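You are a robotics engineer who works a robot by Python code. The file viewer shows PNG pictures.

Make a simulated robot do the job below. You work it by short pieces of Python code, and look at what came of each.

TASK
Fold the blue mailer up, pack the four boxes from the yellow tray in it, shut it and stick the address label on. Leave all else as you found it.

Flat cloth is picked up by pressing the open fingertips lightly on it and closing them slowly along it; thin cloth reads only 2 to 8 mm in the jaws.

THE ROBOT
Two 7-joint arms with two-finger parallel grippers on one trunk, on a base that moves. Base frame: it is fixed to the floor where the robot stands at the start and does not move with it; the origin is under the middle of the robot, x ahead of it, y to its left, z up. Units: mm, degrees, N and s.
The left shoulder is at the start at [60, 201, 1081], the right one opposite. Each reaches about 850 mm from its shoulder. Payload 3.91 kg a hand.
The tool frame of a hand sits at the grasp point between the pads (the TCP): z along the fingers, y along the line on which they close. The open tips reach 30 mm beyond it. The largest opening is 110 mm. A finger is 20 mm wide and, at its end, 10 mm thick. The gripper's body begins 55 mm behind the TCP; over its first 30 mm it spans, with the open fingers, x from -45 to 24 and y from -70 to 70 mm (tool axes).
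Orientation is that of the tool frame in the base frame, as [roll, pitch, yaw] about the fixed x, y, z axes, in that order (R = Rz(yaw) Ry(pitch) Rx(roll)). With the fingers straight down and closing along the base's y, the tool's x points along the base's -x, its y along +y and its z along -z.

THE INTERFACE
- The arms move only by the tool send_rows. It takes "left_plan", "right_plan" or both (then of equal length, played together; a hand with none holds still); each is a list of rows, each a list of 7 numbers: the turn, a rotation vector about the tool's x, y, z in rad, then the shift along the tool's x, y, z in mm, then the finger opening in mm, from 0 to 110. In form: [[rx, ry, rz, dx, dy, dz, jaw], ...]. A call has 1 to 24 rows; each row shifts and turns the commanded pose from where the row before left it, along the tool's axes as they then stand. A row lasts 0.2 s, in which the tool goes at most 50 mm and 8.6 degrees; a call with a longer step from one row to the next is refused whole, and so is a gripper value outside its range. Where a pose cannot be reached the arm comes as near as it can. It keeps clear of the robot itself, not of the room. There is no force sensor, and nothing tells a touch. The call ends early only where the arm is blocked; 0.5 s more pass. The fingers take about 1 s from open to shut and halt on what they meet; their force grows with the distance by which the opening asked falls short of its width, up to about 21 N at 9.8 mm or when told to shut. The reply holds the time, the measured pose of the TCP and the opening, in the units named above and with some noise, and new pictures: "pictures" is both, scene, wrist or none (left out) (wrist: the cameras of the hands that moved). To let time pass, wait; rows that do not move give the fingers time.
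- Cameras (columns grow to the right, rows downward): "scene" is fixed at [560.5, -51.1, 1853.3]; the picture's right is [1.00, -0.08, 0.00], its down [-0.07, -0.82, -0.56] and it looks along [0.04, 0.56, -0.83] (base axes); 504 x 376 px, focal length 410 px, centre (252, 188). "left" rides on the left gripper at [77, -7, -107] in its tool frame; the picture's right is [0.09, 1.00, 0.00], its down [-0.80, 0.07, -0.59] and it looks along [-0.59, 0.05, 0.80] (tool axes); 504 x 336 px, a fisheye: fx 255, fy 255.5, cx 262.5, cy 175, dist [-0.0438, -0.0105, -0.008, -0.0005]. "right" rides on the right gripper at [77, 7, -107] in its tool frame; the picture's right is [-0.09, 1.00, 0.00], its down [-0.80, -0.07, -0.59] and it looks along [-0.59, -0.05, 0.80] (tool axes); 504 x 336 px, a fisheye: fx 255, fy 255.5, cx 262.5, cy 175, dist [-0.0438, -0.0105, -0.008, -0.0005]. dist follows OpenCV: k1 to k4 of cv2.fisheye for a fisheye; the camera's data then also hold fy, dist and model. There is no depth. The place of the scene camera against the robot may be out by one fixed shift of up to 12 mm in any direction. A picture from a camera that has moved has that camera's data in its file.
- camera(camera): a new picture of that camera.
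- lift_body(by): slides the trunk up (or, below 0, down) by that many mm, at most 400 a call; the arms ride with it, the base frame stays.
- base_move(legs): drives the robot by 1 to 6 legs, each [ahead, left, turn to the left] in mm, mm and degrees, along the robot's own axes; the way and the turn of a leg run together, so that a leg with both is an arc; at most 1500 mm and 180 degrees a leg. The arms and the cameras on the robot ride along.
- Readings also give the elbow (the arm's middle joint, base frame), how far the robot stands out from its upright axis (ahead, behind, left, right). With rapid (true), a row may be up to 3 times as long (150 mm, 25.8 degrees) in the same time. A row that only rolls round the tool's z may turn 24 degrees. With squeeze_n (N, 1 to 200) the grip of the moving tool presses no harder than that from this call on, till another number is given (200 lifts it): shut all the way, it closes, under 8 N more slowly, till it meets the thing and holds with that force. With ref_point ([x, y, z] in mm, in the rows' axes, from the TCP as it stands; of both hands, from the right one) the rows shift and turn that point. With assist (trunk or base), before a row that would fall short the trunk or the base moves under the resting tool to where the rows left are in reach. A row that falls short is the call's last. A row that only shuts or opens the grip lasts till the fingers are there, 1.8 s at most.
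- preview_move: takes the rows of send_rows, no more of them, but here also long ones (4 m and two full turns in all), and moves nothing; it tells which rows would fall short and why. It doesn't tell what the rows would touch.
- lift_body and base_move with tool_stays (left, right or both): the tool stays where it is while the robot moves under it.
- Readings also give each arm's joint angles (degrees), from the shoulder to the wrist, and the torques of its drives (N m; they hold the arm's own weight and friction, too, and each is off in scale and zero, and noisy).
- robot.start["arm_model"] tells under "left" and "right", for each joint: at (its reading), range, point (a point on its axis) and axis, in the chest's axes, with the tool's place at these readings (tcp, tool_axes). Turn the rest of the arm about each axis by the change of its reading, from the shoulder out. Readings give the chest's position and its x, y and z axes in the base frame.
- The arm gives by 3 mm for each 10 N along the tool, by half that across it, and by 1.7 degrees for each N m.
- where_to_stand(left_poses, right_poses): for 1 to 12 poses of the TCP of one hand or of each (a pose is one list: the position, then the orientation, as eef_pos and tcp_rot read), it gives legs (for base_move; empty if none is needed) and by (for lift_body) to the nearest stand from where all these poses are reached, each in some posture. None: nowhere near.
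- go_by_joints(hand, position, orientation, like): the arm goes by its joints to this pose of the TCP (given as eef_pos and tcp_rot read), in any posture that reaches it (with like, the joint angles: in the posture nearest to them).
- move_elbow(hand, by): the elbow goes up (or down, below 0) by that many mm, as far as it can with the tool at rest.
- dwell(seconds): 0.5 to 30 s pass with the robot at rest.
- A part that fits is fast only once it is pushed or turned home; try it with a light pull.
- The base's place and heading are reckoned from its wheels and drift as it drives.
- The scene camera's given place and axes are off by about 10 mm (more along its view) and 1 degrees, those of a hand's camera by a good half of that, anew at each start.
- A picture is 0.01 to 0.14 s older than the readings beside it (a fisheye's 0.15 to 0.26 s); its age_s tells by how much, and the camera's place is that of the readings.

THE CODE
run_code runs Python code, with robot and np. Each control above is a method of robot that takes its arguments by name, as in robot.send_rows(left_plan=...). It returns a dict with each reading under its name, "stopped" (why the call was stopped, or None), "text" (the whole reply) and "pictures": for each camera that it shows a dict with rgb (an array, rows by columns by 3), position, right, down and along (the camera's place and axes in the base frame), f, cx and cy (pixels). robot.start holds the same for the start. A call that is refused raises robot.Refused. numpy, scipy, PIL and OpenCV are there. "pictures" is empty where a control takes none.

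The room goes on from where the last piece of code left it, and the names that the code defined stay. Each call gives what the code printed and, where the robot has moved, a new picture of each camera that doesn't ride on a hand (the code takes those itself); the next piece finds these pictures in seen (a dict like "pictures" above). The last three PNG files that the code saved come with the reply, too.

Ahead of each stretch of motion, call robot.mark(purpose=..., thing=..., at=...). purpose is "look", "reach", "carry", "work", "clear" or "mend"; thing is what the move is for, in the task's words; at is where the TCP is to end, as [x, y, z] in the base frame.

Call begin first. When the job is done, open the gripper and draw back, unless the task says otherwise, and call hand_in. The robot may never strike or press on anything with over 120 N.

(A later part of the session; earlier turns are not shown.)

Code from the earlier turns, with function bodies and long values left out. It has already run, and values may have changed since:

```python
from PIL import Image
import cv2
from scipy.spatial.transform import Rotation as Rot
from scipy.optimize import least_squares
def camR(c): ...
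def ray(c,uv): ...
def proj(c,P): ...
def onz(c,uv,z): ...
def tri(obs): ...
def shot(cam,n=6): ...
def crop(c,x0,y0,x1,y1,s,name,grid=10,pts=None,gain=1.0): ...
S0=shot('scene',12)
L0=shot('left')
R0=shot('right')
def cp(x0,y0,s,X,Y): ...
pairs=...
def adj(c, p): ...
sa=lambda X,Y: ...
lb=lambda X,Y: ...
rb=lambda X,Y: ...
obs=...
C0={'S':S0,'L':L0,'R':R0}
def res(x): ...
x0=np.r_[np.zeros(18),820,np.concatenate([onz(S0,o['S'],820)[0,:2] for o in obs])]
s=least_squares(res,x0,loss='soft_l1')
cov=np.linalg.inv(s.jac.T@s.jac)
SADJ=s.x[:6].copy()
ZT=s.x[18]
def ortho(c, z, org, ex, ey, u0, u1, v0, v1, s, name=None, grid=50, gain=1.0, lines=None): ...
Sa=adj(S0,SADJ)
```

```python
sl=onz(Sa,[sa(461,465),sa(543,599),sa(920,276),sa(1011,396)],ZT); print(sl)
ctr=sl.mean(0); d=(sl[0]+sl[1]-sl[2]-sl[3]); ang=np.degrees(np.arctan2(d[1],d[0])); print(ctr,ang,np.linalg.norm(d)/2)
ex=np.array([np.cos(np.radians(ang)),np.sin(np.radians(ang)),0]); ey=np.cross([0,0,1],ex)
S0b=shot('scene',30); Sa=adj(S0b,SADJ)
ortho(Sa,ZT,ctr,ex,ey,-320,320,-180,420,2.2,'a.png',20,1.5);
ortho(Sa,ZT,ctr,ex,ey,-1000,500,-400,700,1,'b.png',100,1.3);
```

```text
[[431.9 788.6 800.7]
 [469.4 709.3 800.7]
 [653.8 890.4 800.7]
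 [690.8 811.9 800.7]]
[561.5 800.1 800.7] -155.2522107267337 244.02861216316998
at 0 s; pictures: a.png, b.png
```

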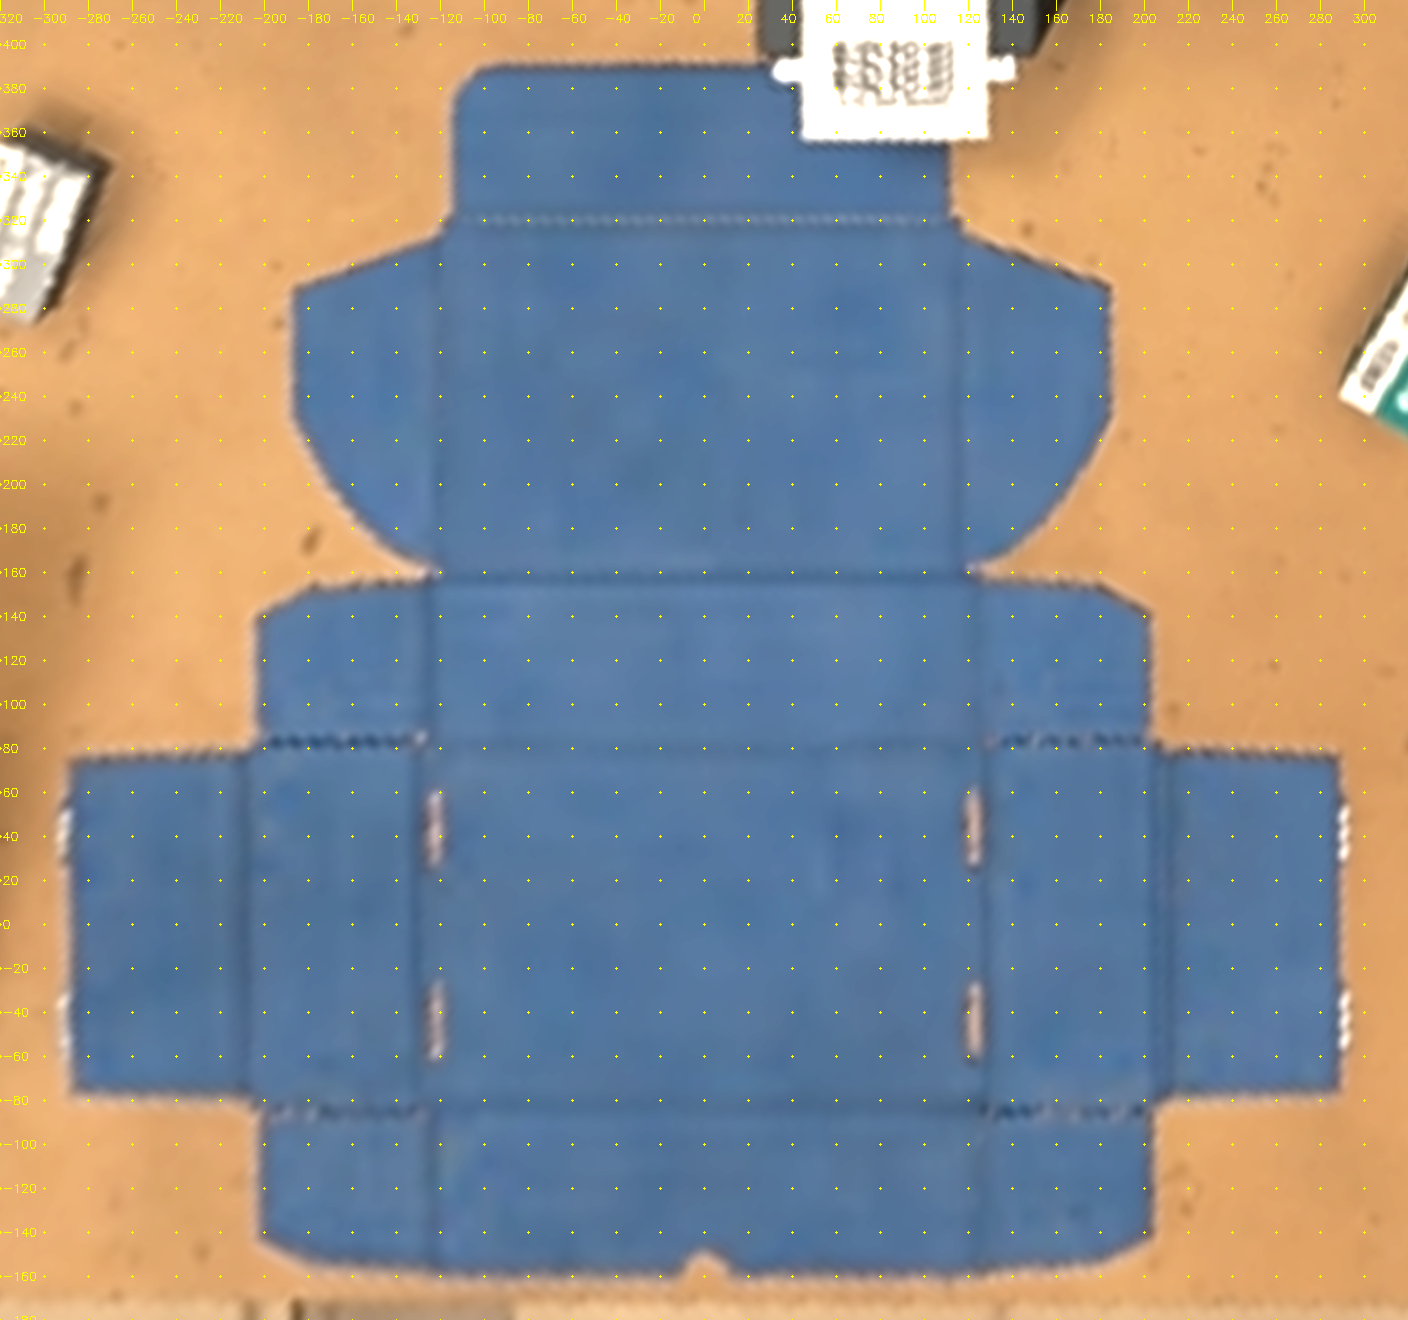

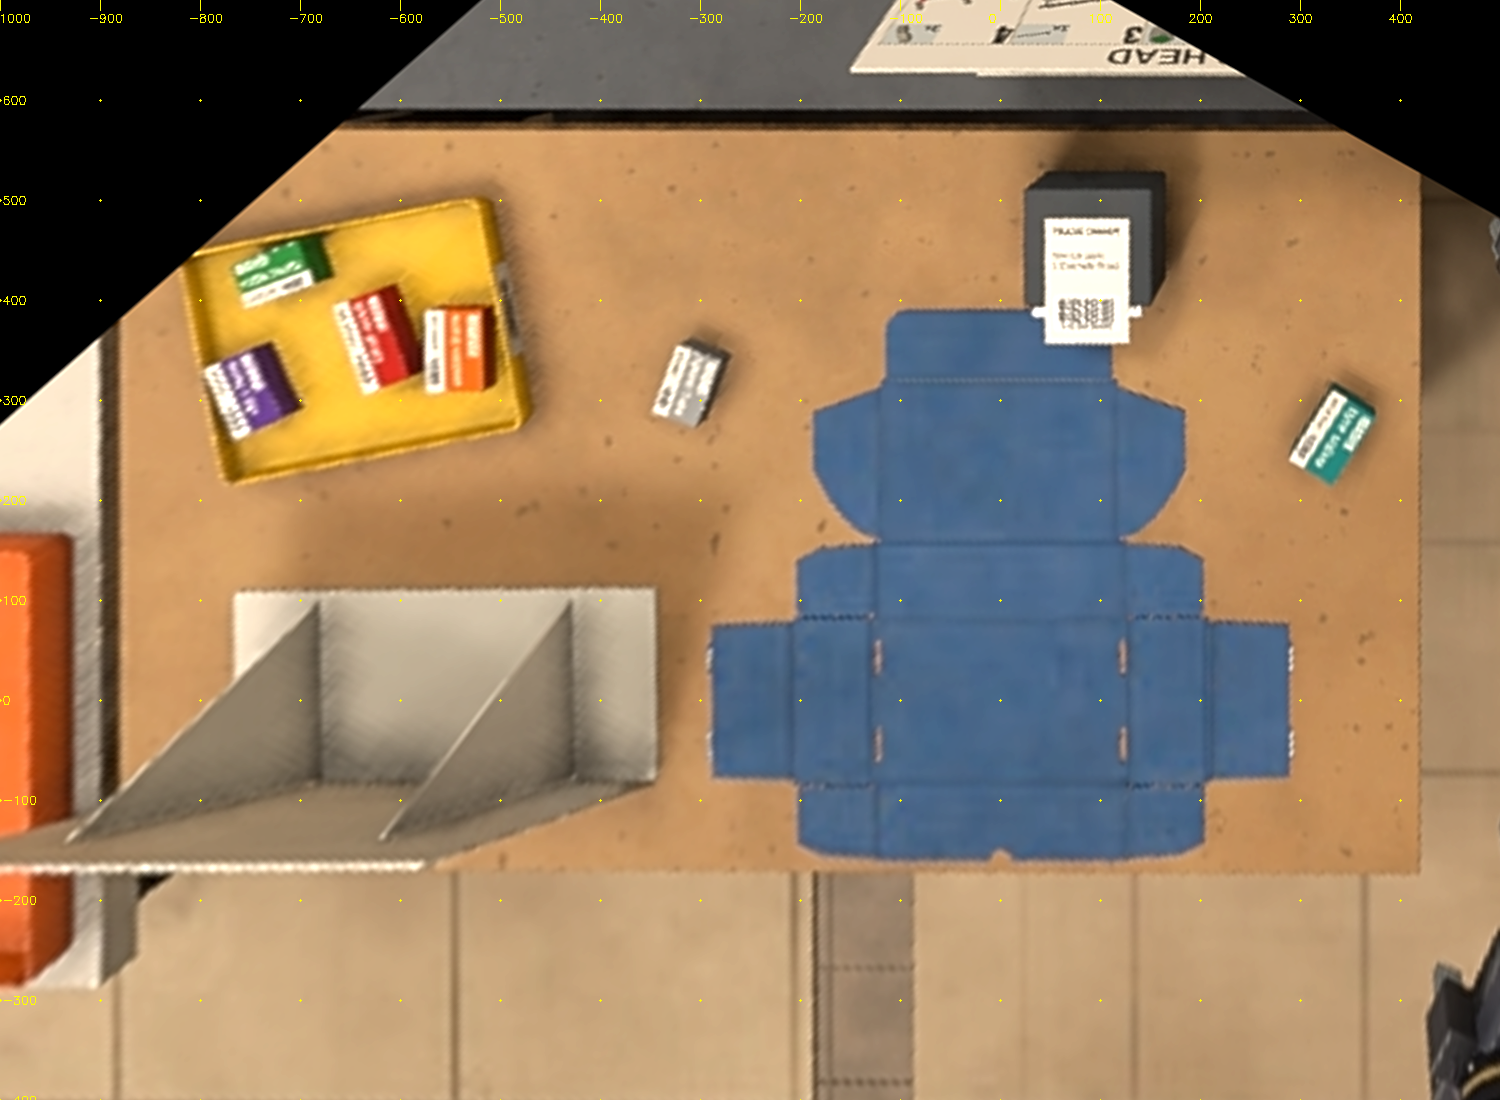

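```python
La=adj(L0,s.x[6:12]); Ra=adj(R0,s.x[12:18])
crop(L0,0,0,260,170,5,'a.png',gain=1.6)
crop(R0,100,0,400,130,4,'b.png',gain=1.6)
for z in (0,150,250,300,350):
    print(z, onz(La,[(85,20),(86,35),(105,56),(140,51),(175,25),(177,2),(189,15)],z)[:,:2].round().tolist(), onz(Ra,[(190,1),(215,7),(250,5)],z)[:,:2].round().tolist())
CTR=ctr.copy(); EX=ex.copy(); EY=ey.copy()
def B2W(p): p=np.array(p,float); return np.r_[CTR[:2],ZT]+p[0]*EX+p[1]*EY+np.array([0,0,p[2]])
hd=np.degrees(np.arctan2(EY[1],EY[0])); print(hd)
print(robot.where_to_stand(left_poses=[list(B2W([-700,430,40]))+[180,0,180+hd], list(B2W([-740,310,40]))+[180,0,180+hd]])['text'])
print(robot.where_to_stand(left_poses=[list(B2W([-200,0,40]))+[180,0,180+hd], list(B2W([-150,300,40]))+[180,0,180+hd]],right_poses=[list(B2W([200,0,40]))+[180,0,180+hd], list(B2W([150,300,40]))+[180,0,180+hd]])['text'])
```

```text
0 [[8.0, -435.0], [108.0, -424.0], [264.0, -281.0], [265.0, -49.0], [145.0, 145.0], [24.0, 150.0], [99.0, 214.0]] [[166.0, -270.0], [224.0, -156.0], [238.0, 4.0]]
150 [[20.0, -310.0], [107.0, -300.0], [243.0, -175.0], [245.0, 27.0], [140.0, 197.0], [34.0, 202.0], [99.0, 257.0]] [[182.0, -230.0], [233.0, -130.0], [245.0, 10.0]]
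250 [[27.0, -227.0], [106.0, -218.0], [230.0, -105.0], [231.0, 78.0], [136.0, 232.0], [40.0, 236.0], [99.0, 286.0]] [[193.0, -204.0], [239.0, -113.0], [250.0, 14.0]]
300 [[31.0, -186.0], [106.0, -177.0], [223.0, -70.0], [224.0, 104.0], [135.0, 249.0], [44.0, 253.0], [99.0, 301.0]] [[199.0, -190.0], [242.0, -104.0], [253.0, 16.0]]
350 [[35.0, -144.0], [106.0, -136.0], [216.0, -35.0], [218.0, 129.0], [133.0, 266.0], [47.0, 270.0], [100.0, 315.0]] [[204.0, -177.0], [245.0, -96.0], [255.0, 18.0]]
-65.2522107267337
legs: [[825.0, 1125.0, 0.0], [0.0, 0.0, -90.0]]
by: -300.0
legs: [[450.0, 1050.0, 0.0], [0.0, 0.0, -60.0]]
by: 0.0
at 0 s; pictures: scene, a.png, b.png
```

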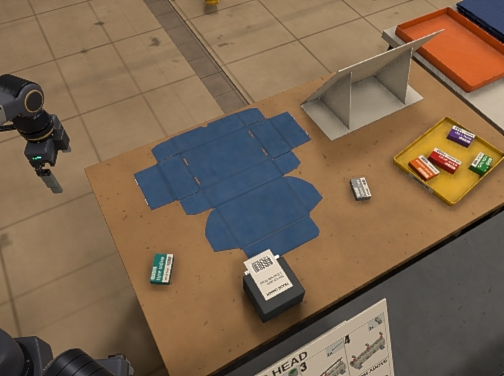

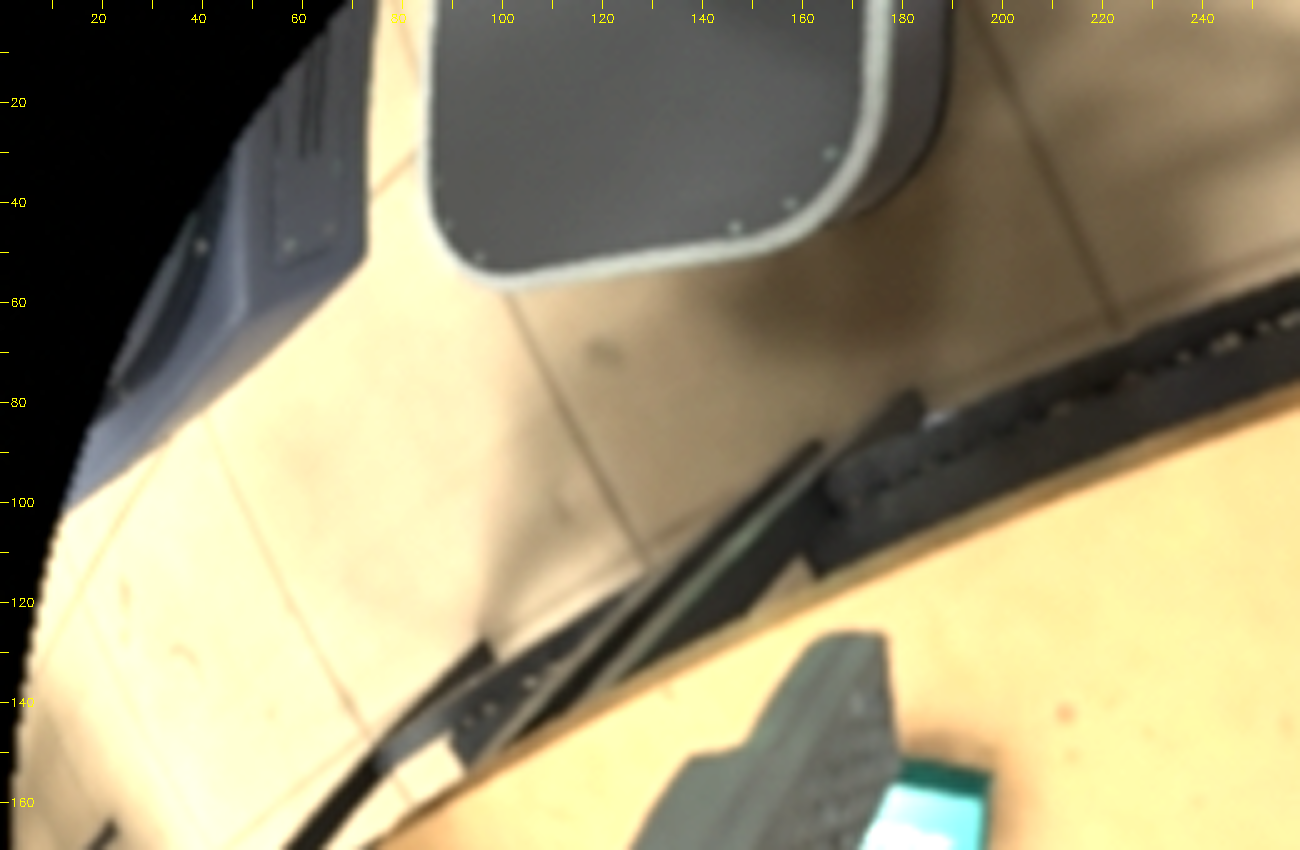

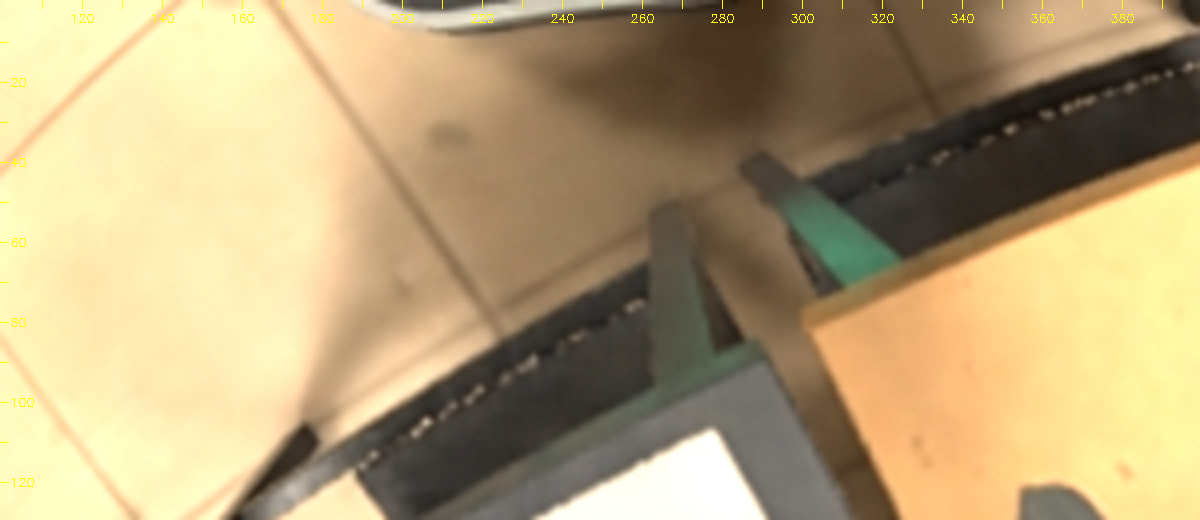

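```python
def leg_to(p0,h0,p1,h1):
    d=np.array(p1[:2])-np.array(p0[:2]); a=np.radians(h0); d=np.array([[np.cos(a),np.sin(a)],[-np.sin(a),np.cos(a)]])@d
    w=np.radians(h1-h0)
    if abs(w)>1e-6:
        V=np.array([[np.sin(w),-(1-np.cos(w))],[1-np.cos(w),np.sin(w)]])/w; d=np.linalg.solve(V,d)
    return [float(d[0]),float(d[1]),float(h1-h0)]
p0=robot.start['robot x, y, heading']
w1=B2W([860,-150,0]); w2=B2W([590,-560,0]); w3=B2W([0,-550,0])
legs=[leg_to(p0,p0[2],w1,p0[2]),leg_to(w1,p0[2],w2,hd),leg_to(w2,hd,w3,hd)]
print(legs,w3)
robot.mark(purpose='reach',thing='blue mailer',at=[float(v) for v in B2W([0,-170,300])])
r=robot.base_move(legs=legs); print(r['text'])
```

```text
[[-286.3328555569483, 576.07649395176, 0.0], [-212.08161735237212, 472.84010655521365, -64.9522107267337], [10.00000000000012, 589.9999999999999, 0.0]] [ 331.3 1299.5  800.7]
time: 9.4
left_eef_pos: [898.5, 1392.0, 1093.6]
left_tcp_rot: [-179.9, -0.1, 115.8]
left_gripper_width: 110.1
left_joint angles: [36.0, -3.6, -27.7, 94.3, -10.9, 71.0, -62.0]
left_joint torques: [-0.21, -7.05, 0.72, -6.01, 0.01, -0.1, -0.03]
left_elbow: [601.6, 1404.2, 1403.2]
right_eef_pos: [509.7, 991.4, 1108.5]
right_tcp_rot: [180.0, -0.1, 115.9]
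right_gripper_width: 110.0
right_joint angles: [-39.6, 30.3, 6.8, 89.9, -17.8, 75.5, 52.9]
right_joint torques: [-5.78, -8.17, 1.39, -6.6, 0.02, 0.13, 0.07]
right_elbow: [216.7, 1050.9, 1394.9]
trunk travel left (down, up): [-525.0, 65.0]
robot x, y, heading: [309.6, 1311.8, -64.2]
stands out: [427.0, 287.0, 636.0, 298.0]
chest position: [310.8, 1309.4, 1080.7]
chest axes: [[0.4365, -0.8997, -0.001], [0.8997, 0.4365, -0.0004], [0.0008, -0.0007, 1.0]]
cut short: leg 2
at 9 s; pictures: scene
```

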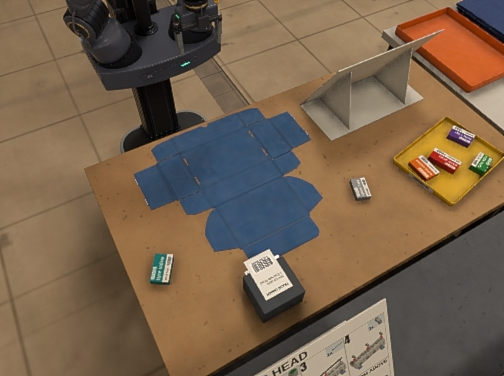

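```python
last=r
S1=shot('scene',12); L1=shot('left'); R1=shot('right')
crop(S1,40,0,300,180,5,'a.png',gain=1.6)
crop(L1,0,0,504,240,3,'b.png',grid=20)
crop(R1,0,0,504,240,3,'c.png',grid=20)
```

```text
at 9 s; pictures: a.png, b.png, c.png
```

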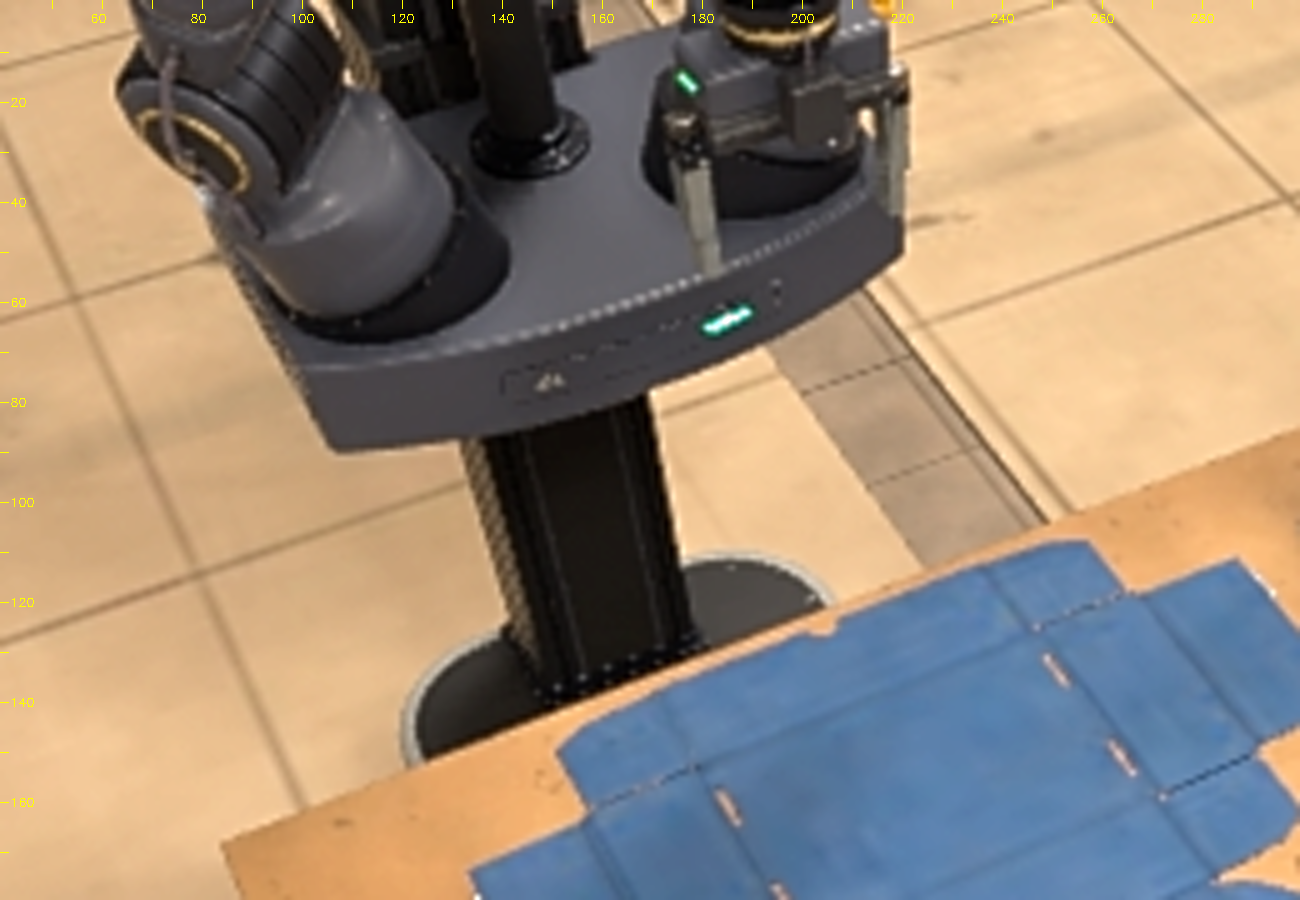

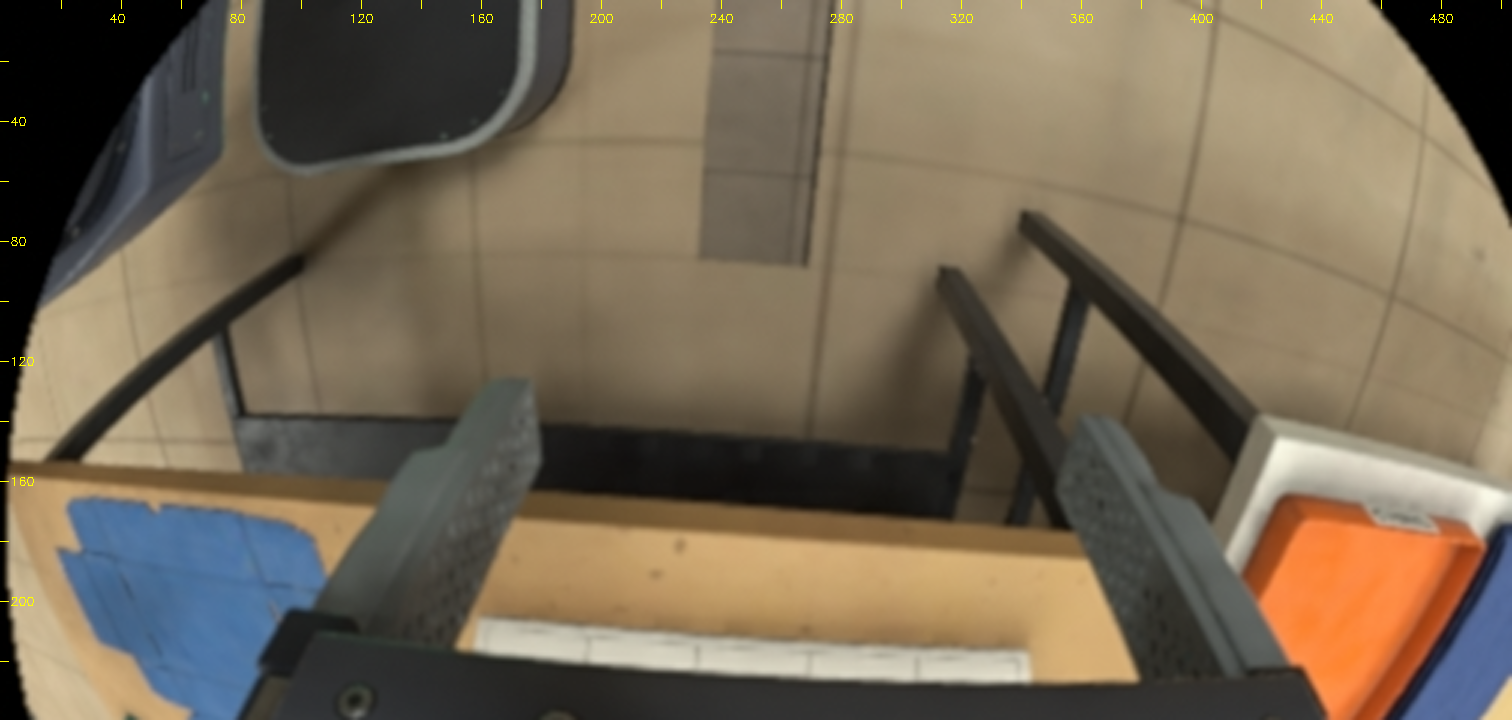

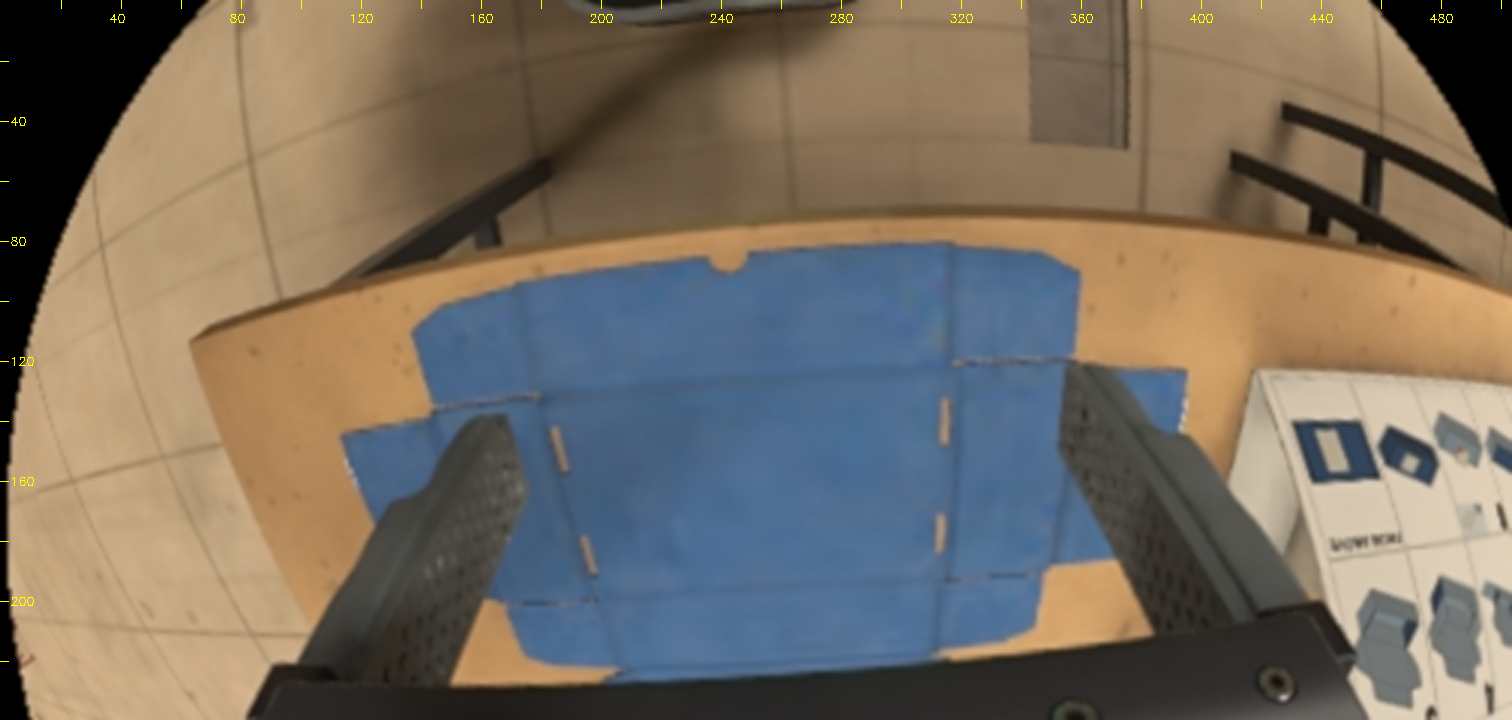

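```python
from scipy.spatial.transform import Slerp
def RX(a): return Rot.from_euler('x',a,degrees=True).as_matrix()
def RY(a): return Rot.from_euler('y',a,degrees=True).as_matrix()
def RZ(a): return Rot.from_euler('z',a,degrees=True).as_matrix()
RD=np.array([[0,-1,0],[-1,0,0],[0,0,-1.]]).T
rc=lambda X,Y:cp(0,0,3,X,Y)
pts={'s_rf':(559,450),'s_rb':(589,556),'s_lf':(945,421),'s_lb':(940,533),'cr':(341,435),'cl':(1187,369),'tab':(190,344)}
for k,v in pts.items():
    P=onz(R1,rc(*v),ZT)[0]; print(k,P,np.array([(P-B2W([0,0,0]))@EX,(P-B2W([0,0,0]))@EY]))
sl=onz(R1,[rc(*pts[k]) for k in('s_rf','s_rb','s_lf','s_lb')],ZT)
c1=sl.mean(0); d=sl[0]+sl[1]-sl[2]-sl[3]; a1=np.degrees(np.arctan2(d[1],d[0])); print(c1,a1,np.linalg.norm(d)/2)
ortho(R1,ZT,c1,RZ(a1)[:,0],RZ(a1)[:,1],-320,320,-200,180,2.2,'a.png',20,1.3);
```

```text
s_rf [429.3 783.  800.7] [127.2 -39.9]
s_rb [467.  703.3 800.7] [126.3  48.3]
s_lf [653.3 889.4 800.7] [-120.8  -42.7]
s_lb [690.3 810.1 800.7] [-121.1   44.8]
cr [263.8 740.7 800.7] [295.2 -70.7]
cl [789.6 990.6 800.7] [-286.9  -77.6]
tab [106.  777.7 800.7] [ 423.  -170.4]
[560.  796.4 800.7] -154.52493010814385 247.7243976706226
at 9 s; pictures: a.png
```

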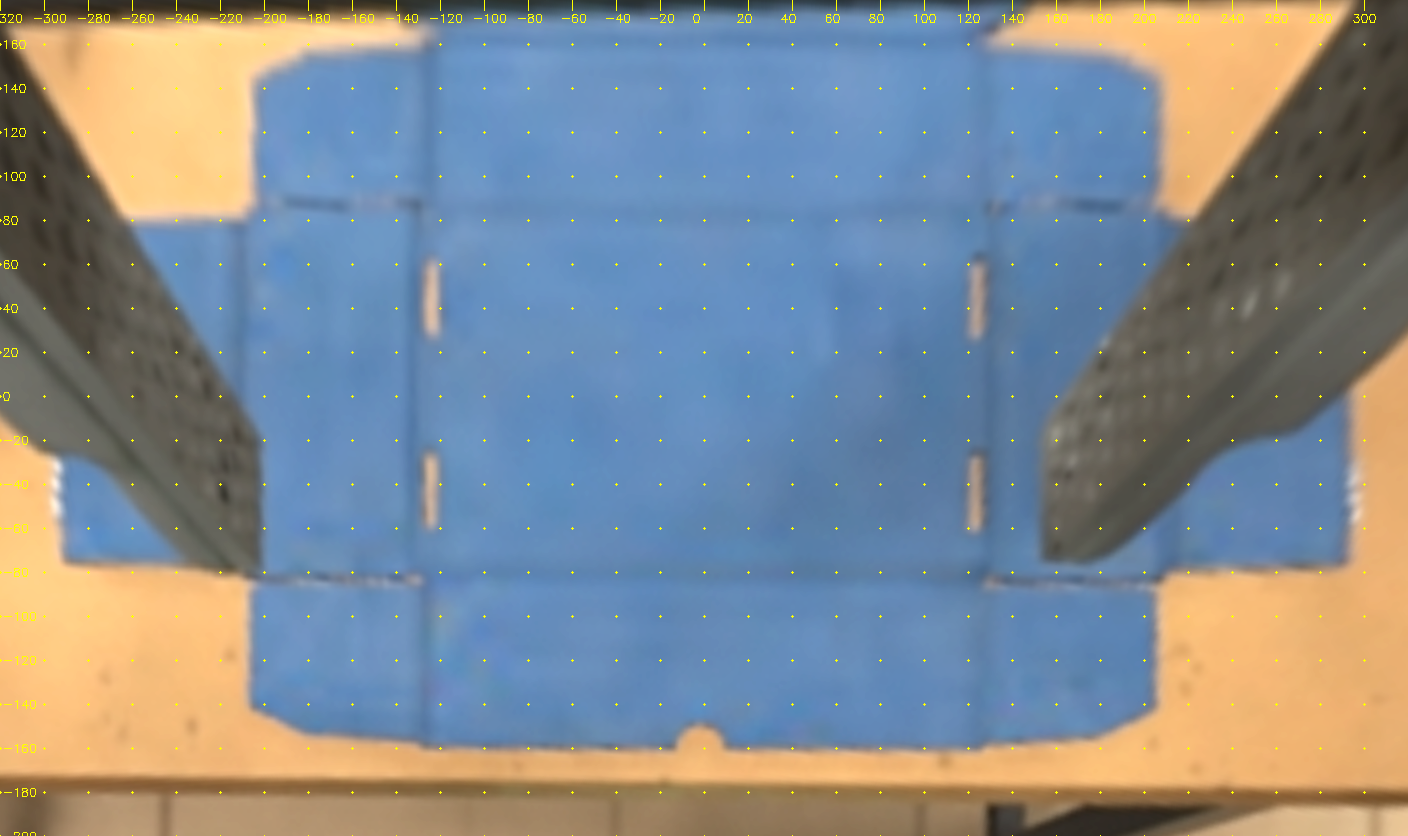

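```python
# table frame T (mailer's start centre): X right, Y away from the robot, Z up from the table top
TO=np.r_[c1[:2],ZT]; TR=RZ(a1)
def T2W(p): return TO+np.array(p,float)@TR.T
def W2T(p): return (np.array(p,float)-TO)@TR
def camT(c):
    c=dict(c); c['position']=W2T(c['position'])
    for k in('right','down','along'): c[k]=np.array(c[k])@TR
    return c
def measW(r,h): return np.array(r[h+'_eef_pos'],float),Rot.from_euler('xyz',r[h+'_tcp_rot'],degrees=True).as_matrix()
def meas(r,h):
    p,R=measW(r,h); return W2T(p),TR.T@R
CMD={h:list(measW(last,h))+[110.] for h in('left','right')}   # commanded pose, world
def cur(h): return W2T(CMD[h][0]),TR.T@CMD[h][1],CMD[h][2]
def rotang(A,B): return np.degrees(Rot.from_matrix(A.T@B).magnitude())
def path(start,wps,v=35.,w=7.0,jr=25.):
    # wps: list of (p,R,jaw[,n]) ; returns list of poses, one per row
    out=[]; p0,R0,j0=start
    for wp in wps:
        p1=p0 if wp[0] is None else np.array(wp[0],float); R1_=R0 if wp[1] is None else wp[1]; j1=j0 if wp[2] is None else wp[2]
        n=max(1,int(np.ceil(np.linalg.norm(p1-p0)/v-1e-6)),int(np.ceil(rotang(R0,R1_)/w-1e-6)))
        if len(wp)>3: n=max(wp[3],int(np.ceil(np.linalg.norm(p1-p0)/49)),int(np.ceil(rotang(R0,R1_)/8.4)))
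        rv=Rot.from_matrix(R0.T@R1_).as_rotvec()
        for i in range(1,n+1):
            t=i/n; out.append((p0+(p1-p0)*t,R0@Rot.from_rotvec(rv*t).as_matrix(),j0+(j1-j0)*t))
        p0,R0,j0=p1,R1_,j1
    return out
def torows(start,poses):
    rows=[]; p0,R0,_=start
    for p,R,j in poses:
        rows.append([float(a) for a in np.r_[Rot.from_matrix(R0.T@R).as_rotvec(),R0.T@(p-p0),np.clip(j,0,110)]]); p0,R0=p,R
    return rows
LOG=[]
def status(r,hs=('left','right')):
    for h in hs:
        p,R=meas(r,h); pc,Rc,j=cur(h)
        print(h,'pos',p,'err',p-pc,'roterr',np.degrees(Rot.from_matrix(R@Rc.T).as_rotvec()),'jaw',r[h+'_gripper_width'],'q',np.array(r[h+'_joint angles']),'tq',r[h+'_joint torques'])
def play(L=None,R=None,quiet=False,**kw):
    global last
    seq={h:q for h,q in(('left',L),('right',R)) if q}
    n=max(len(q) for q in seq.values())
    seq={h:list(q)+[q[-1]]*(n-len(q)) for h,q in seq.items()}
    nch=int(np.ceil(n/24)); cuts=np.linspace(0,n,nch+1).round().astype(int)
    for a,b in zip(cuts[:-1],cuts[1:]):
        args={h+'_plan':torows(cur(h),q[a:b]) for h,q in seq.items()}
        r=robot.send_rows(**args,**kw); last=r; LOG.append(r)
        for h,q in seq.items(): CMD[h]=[T2W(q[b-1][0]),TR@q[b-1][1],float(q[b-1][2])]
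        extra=[l for l in r['text'].split('\n') if not l.startswith(('time','left_','right_','trunk travel','robot x','stands out','chest '))]
        if extra: print('>>',extra)
        if r['stopped']:
            print('STOPPED',r['stopped']); status(r,seq.keys())
            for h in seq: CMD[h]=list(measW(r,h))+[CMD[h][2]]
            raise RuntimeError('stopped')
    if not quiet: status(r,seq.keys())
    return r
def go(L=None,R=None,v=35.,w=7.,**kw):
    return play(path(cur('left'),L,v,w) if L else None,path(cur('right'),R,v,w) if R else None,**kw)
def mark(purpose,thing,at): robot.mark(purpose=purpose,thing=thing,at=[float(a) for a in T2W(at)])
def prev(h,poses):
    idx=np.unique(np.linspace(0,len(poses)-1,min(24,len(poses))).round().astype(int))
    r=robot.preview_move(**{h+'_plan':torows(cur(h),[poses[i] for i in idx])}); print(h,'preview:',r['text'])
print(cur('left'),cur('right'), W2T(last['chest position']))
q=path(cur('left'),[([-545,-165,275],RX(43)@RD,110)])
prev('left',q)
mark('look','folding sheet for the blue mailer',[-545,-165,275])
play(L=q)
L2=shot('left',12)
im=Image.fromarray(L2['rgb'][0:230,60:460]).rotate(180).resize((1600,920),Image.LANCZOS); im.save('a.png')
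```

```text
(array([-561.8, -392. ,  292.9]), array([[ 0., -1.,  0.],
       [-1., -0., -0.],
       [ 0., -0., -1.]]), 110.0) (array([ -38.5, -197.6,  307.8]), array([[ 0., -1.,  0.],
       [-1., -0., -0.],
       [ 0.,  0., -1.]]), 110.0) [   4.3 -570.2  280. ]
left preview: every row is in reach
>> ["left joints allow a turn about the tool's z of: [90.0, -260.0]"]
left pos [-546.2 -166.1  276.4] err [-1.2 -1.1  1.4] roterr [ 0.2 -0.1  0.1] jaw 110.1 q [ 33.6   7.7 -21.8  97.3  42.8  42.3 -86.5] tq [-2.7, -11.03, 1.14, -5.57, 0.42, -0.13, 0.07]
at 12 s; pictures: scene, a.png
```

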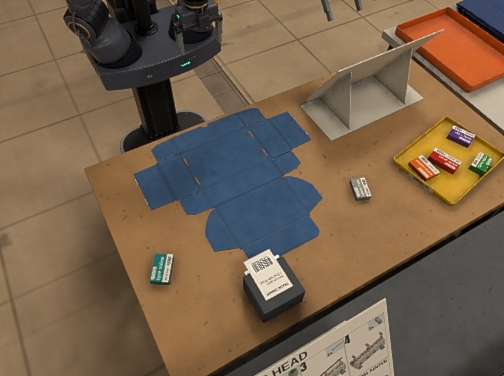

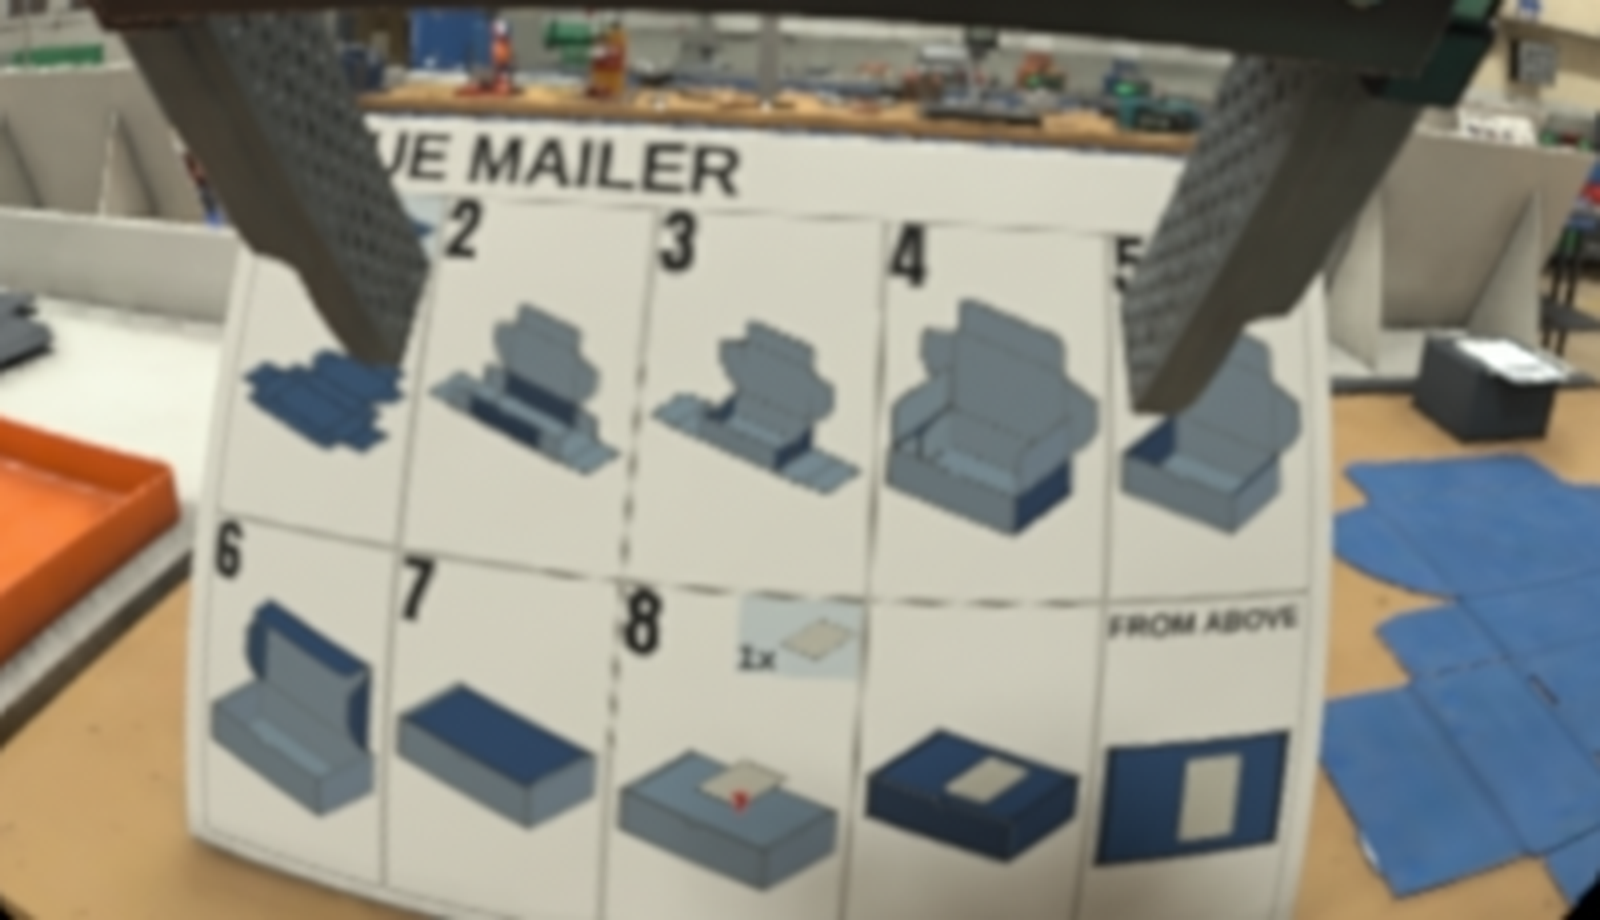

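```python
def planeview(c,org,eu,ev,u0,u1,v0,v1,s,name=None,gain=1.0):
    U,V=np.meshgrid(np.arange(u0,u1,1/s),np.arange(v1,v0,-1/s))
    P=np.array(org,float)+U[...,None]*np.array(eu)+V[...,None]*np.array(ev)
    uv=proj(c,P).astype(np.float32)
    im=np.clip(cv2.remap(c['rgb'],uv[...,0],uv[...,1],cv2.INTER_CUBIC)*float(gain),0,255).astype(np.uint8)
    if name: Image.fromarray(im).save(name)
    return im
im=planeview(camT(L2),[-555,-80,0],[1,0,0],[0,np.sin(np.radians(30)),np.cos(np.radians(30))],-230,230,-10,320,3.2)
bl=cv2.GaussianBlur(im,(0,0),4); Image.fromarray(cv2.addWeighted(im,2.0,bl,-1.0,0)).save('a.png')
S2=shot('scene',12)
crop(S0b,0,60,100,200,8,'b.png',gain=1.8)
crop(S0b,225,235,320,330,12,'c.png',gain=1.1)
```

```text
at 12 s; pictures: a.png, b.png, c.png
```

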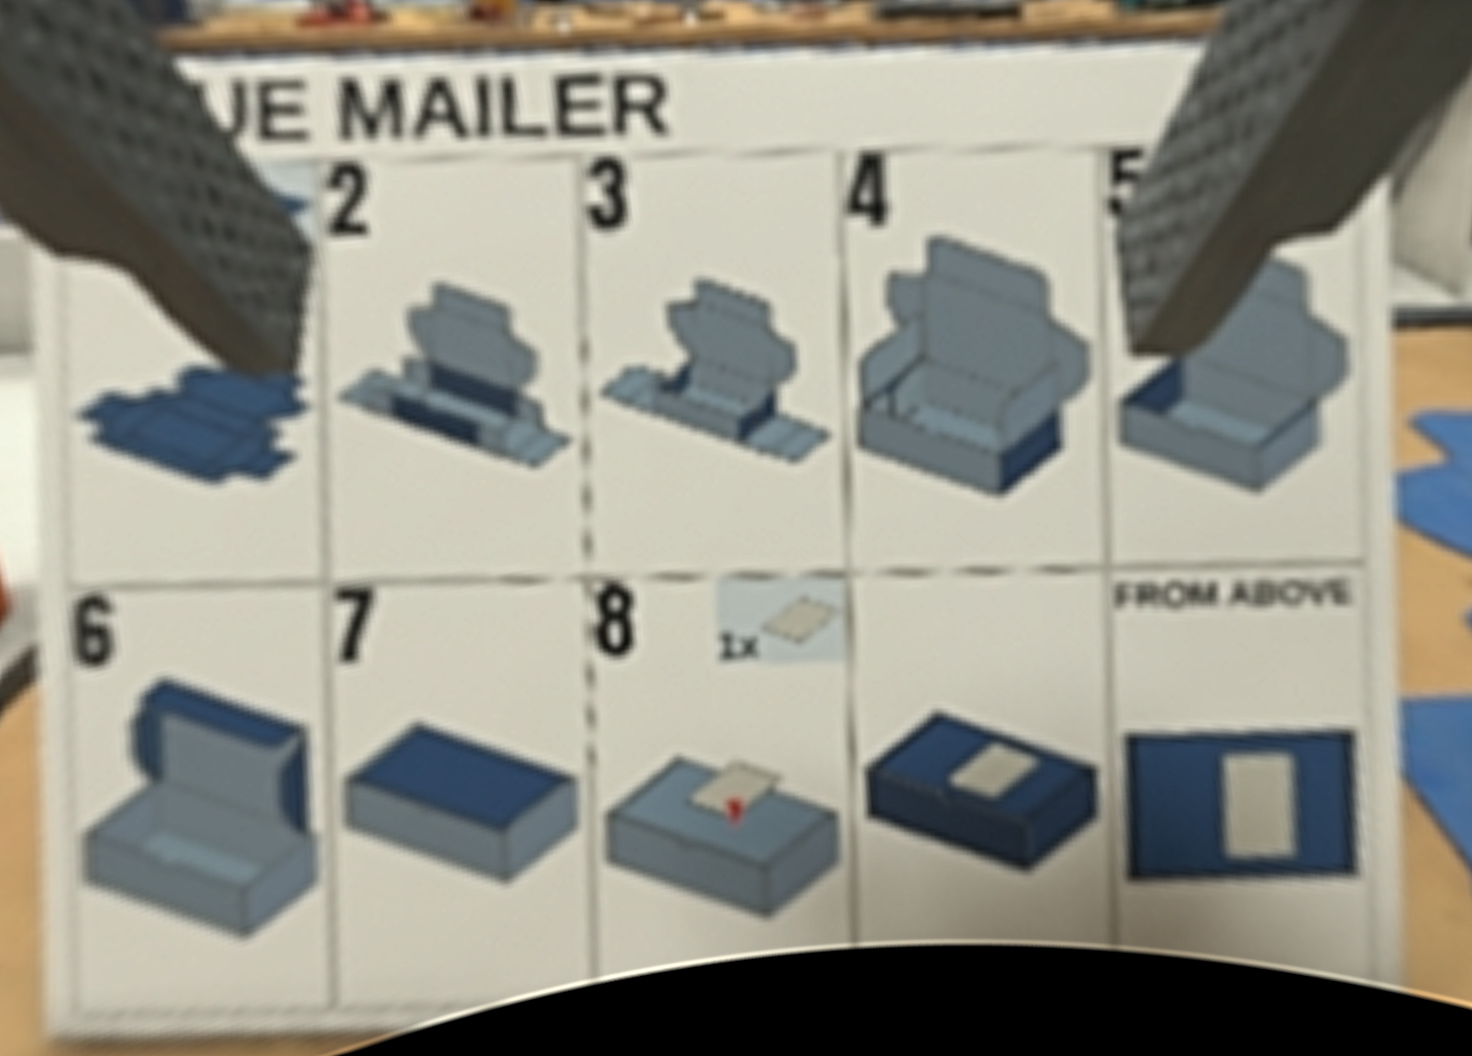

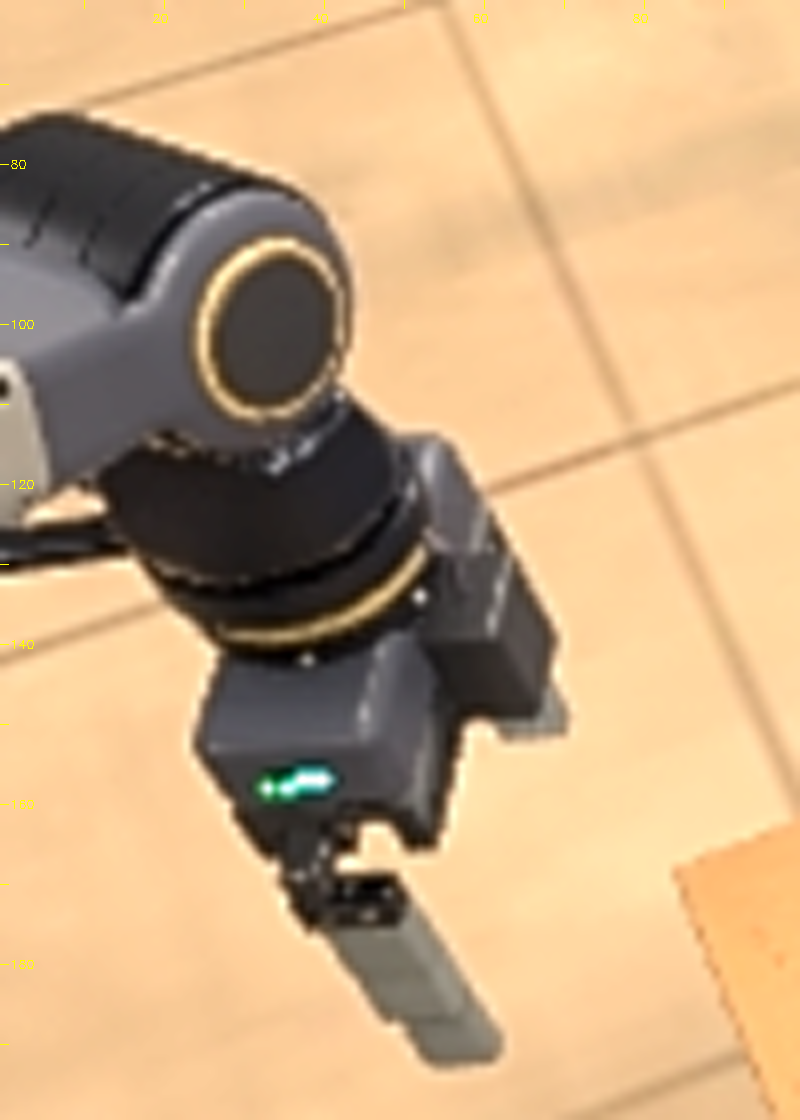

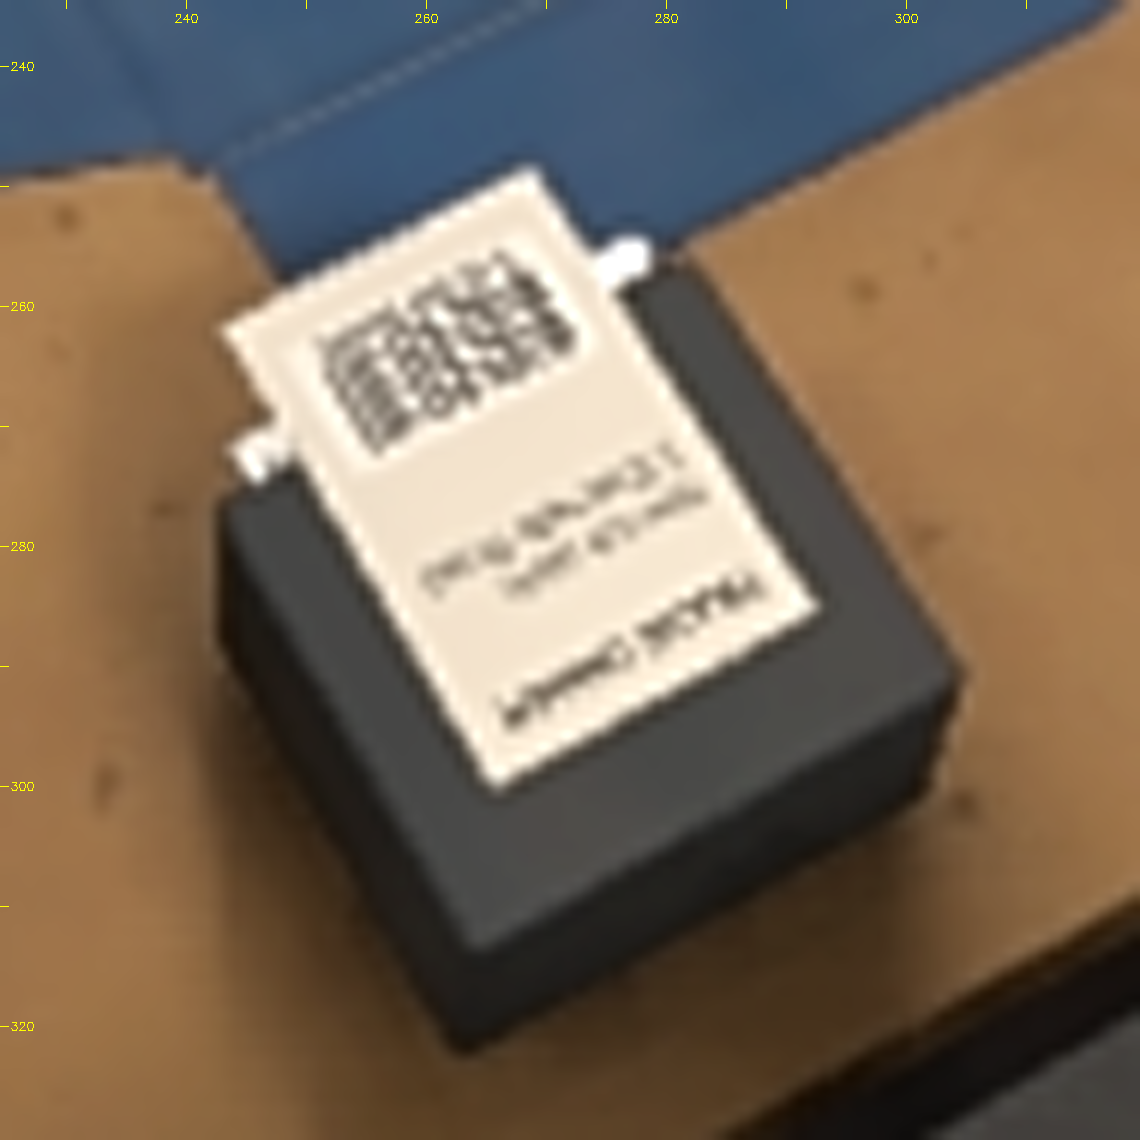

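```python
def camTool(c,r,h):
    p,R=measW(r,h); c=dict(c); c['position']=(c['position']-p)@R
    for k in('right','down','along'): c[k]=np.array(c[k])@R
    return c
def toolcam(h,img=None):
    s_=1 if h=='left' else -1
    c=dict(L0 if h=='left' else R0); c=camTool(c,robot.start,h)
    if img is not None: c['rgb']=img
    return c
np.set_printoptions(precision=3)
for h in('left','right'):
    c=toolcam(h); print(c['position'],c['right'],c['down'],c['along'])
np.set_printoptions(precision=1)
ims=[]
for h,img in(('left',L1['rgb']),('right',R1['rgb'])):
    c=toolcam(h,img)
    for sy in(-55,55):
        im=planeview(c,[0,sy,0],[1,0,0],[0,0,1],-25,30,-60,40,6,gain=1.6).copy()
        for x in range(-20,30,10):
            for z in range(-50,40,10): cv2.circle(im,(int((x+25)*6),int((40-z)*6)),2,(255,255,0) if (x or z) else (255,0,0),-1)
        ims.append(im)
Image.fromarray(np.hstack(ims)).save('a.png')
crop(L1,90,110,200,230,8,'b.png',gain=1.5)
crop(S2,305,0,375,35,14,'c.png',gain=1.3)
```

```text
[  77.117   -5.383 -105.026] [ 0.089  0.996 -0.002] [-0.802  0.07  -0.593] [-0.591  0.054  0.805]
[  77.8      7.514 -106.313] [-0.087  0.996 -0.001] [-0.802 -0.071 -0.593] [-0.591 -0.05   0.805]
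at 12 s; pictures: a.png, b.png, c.png
```

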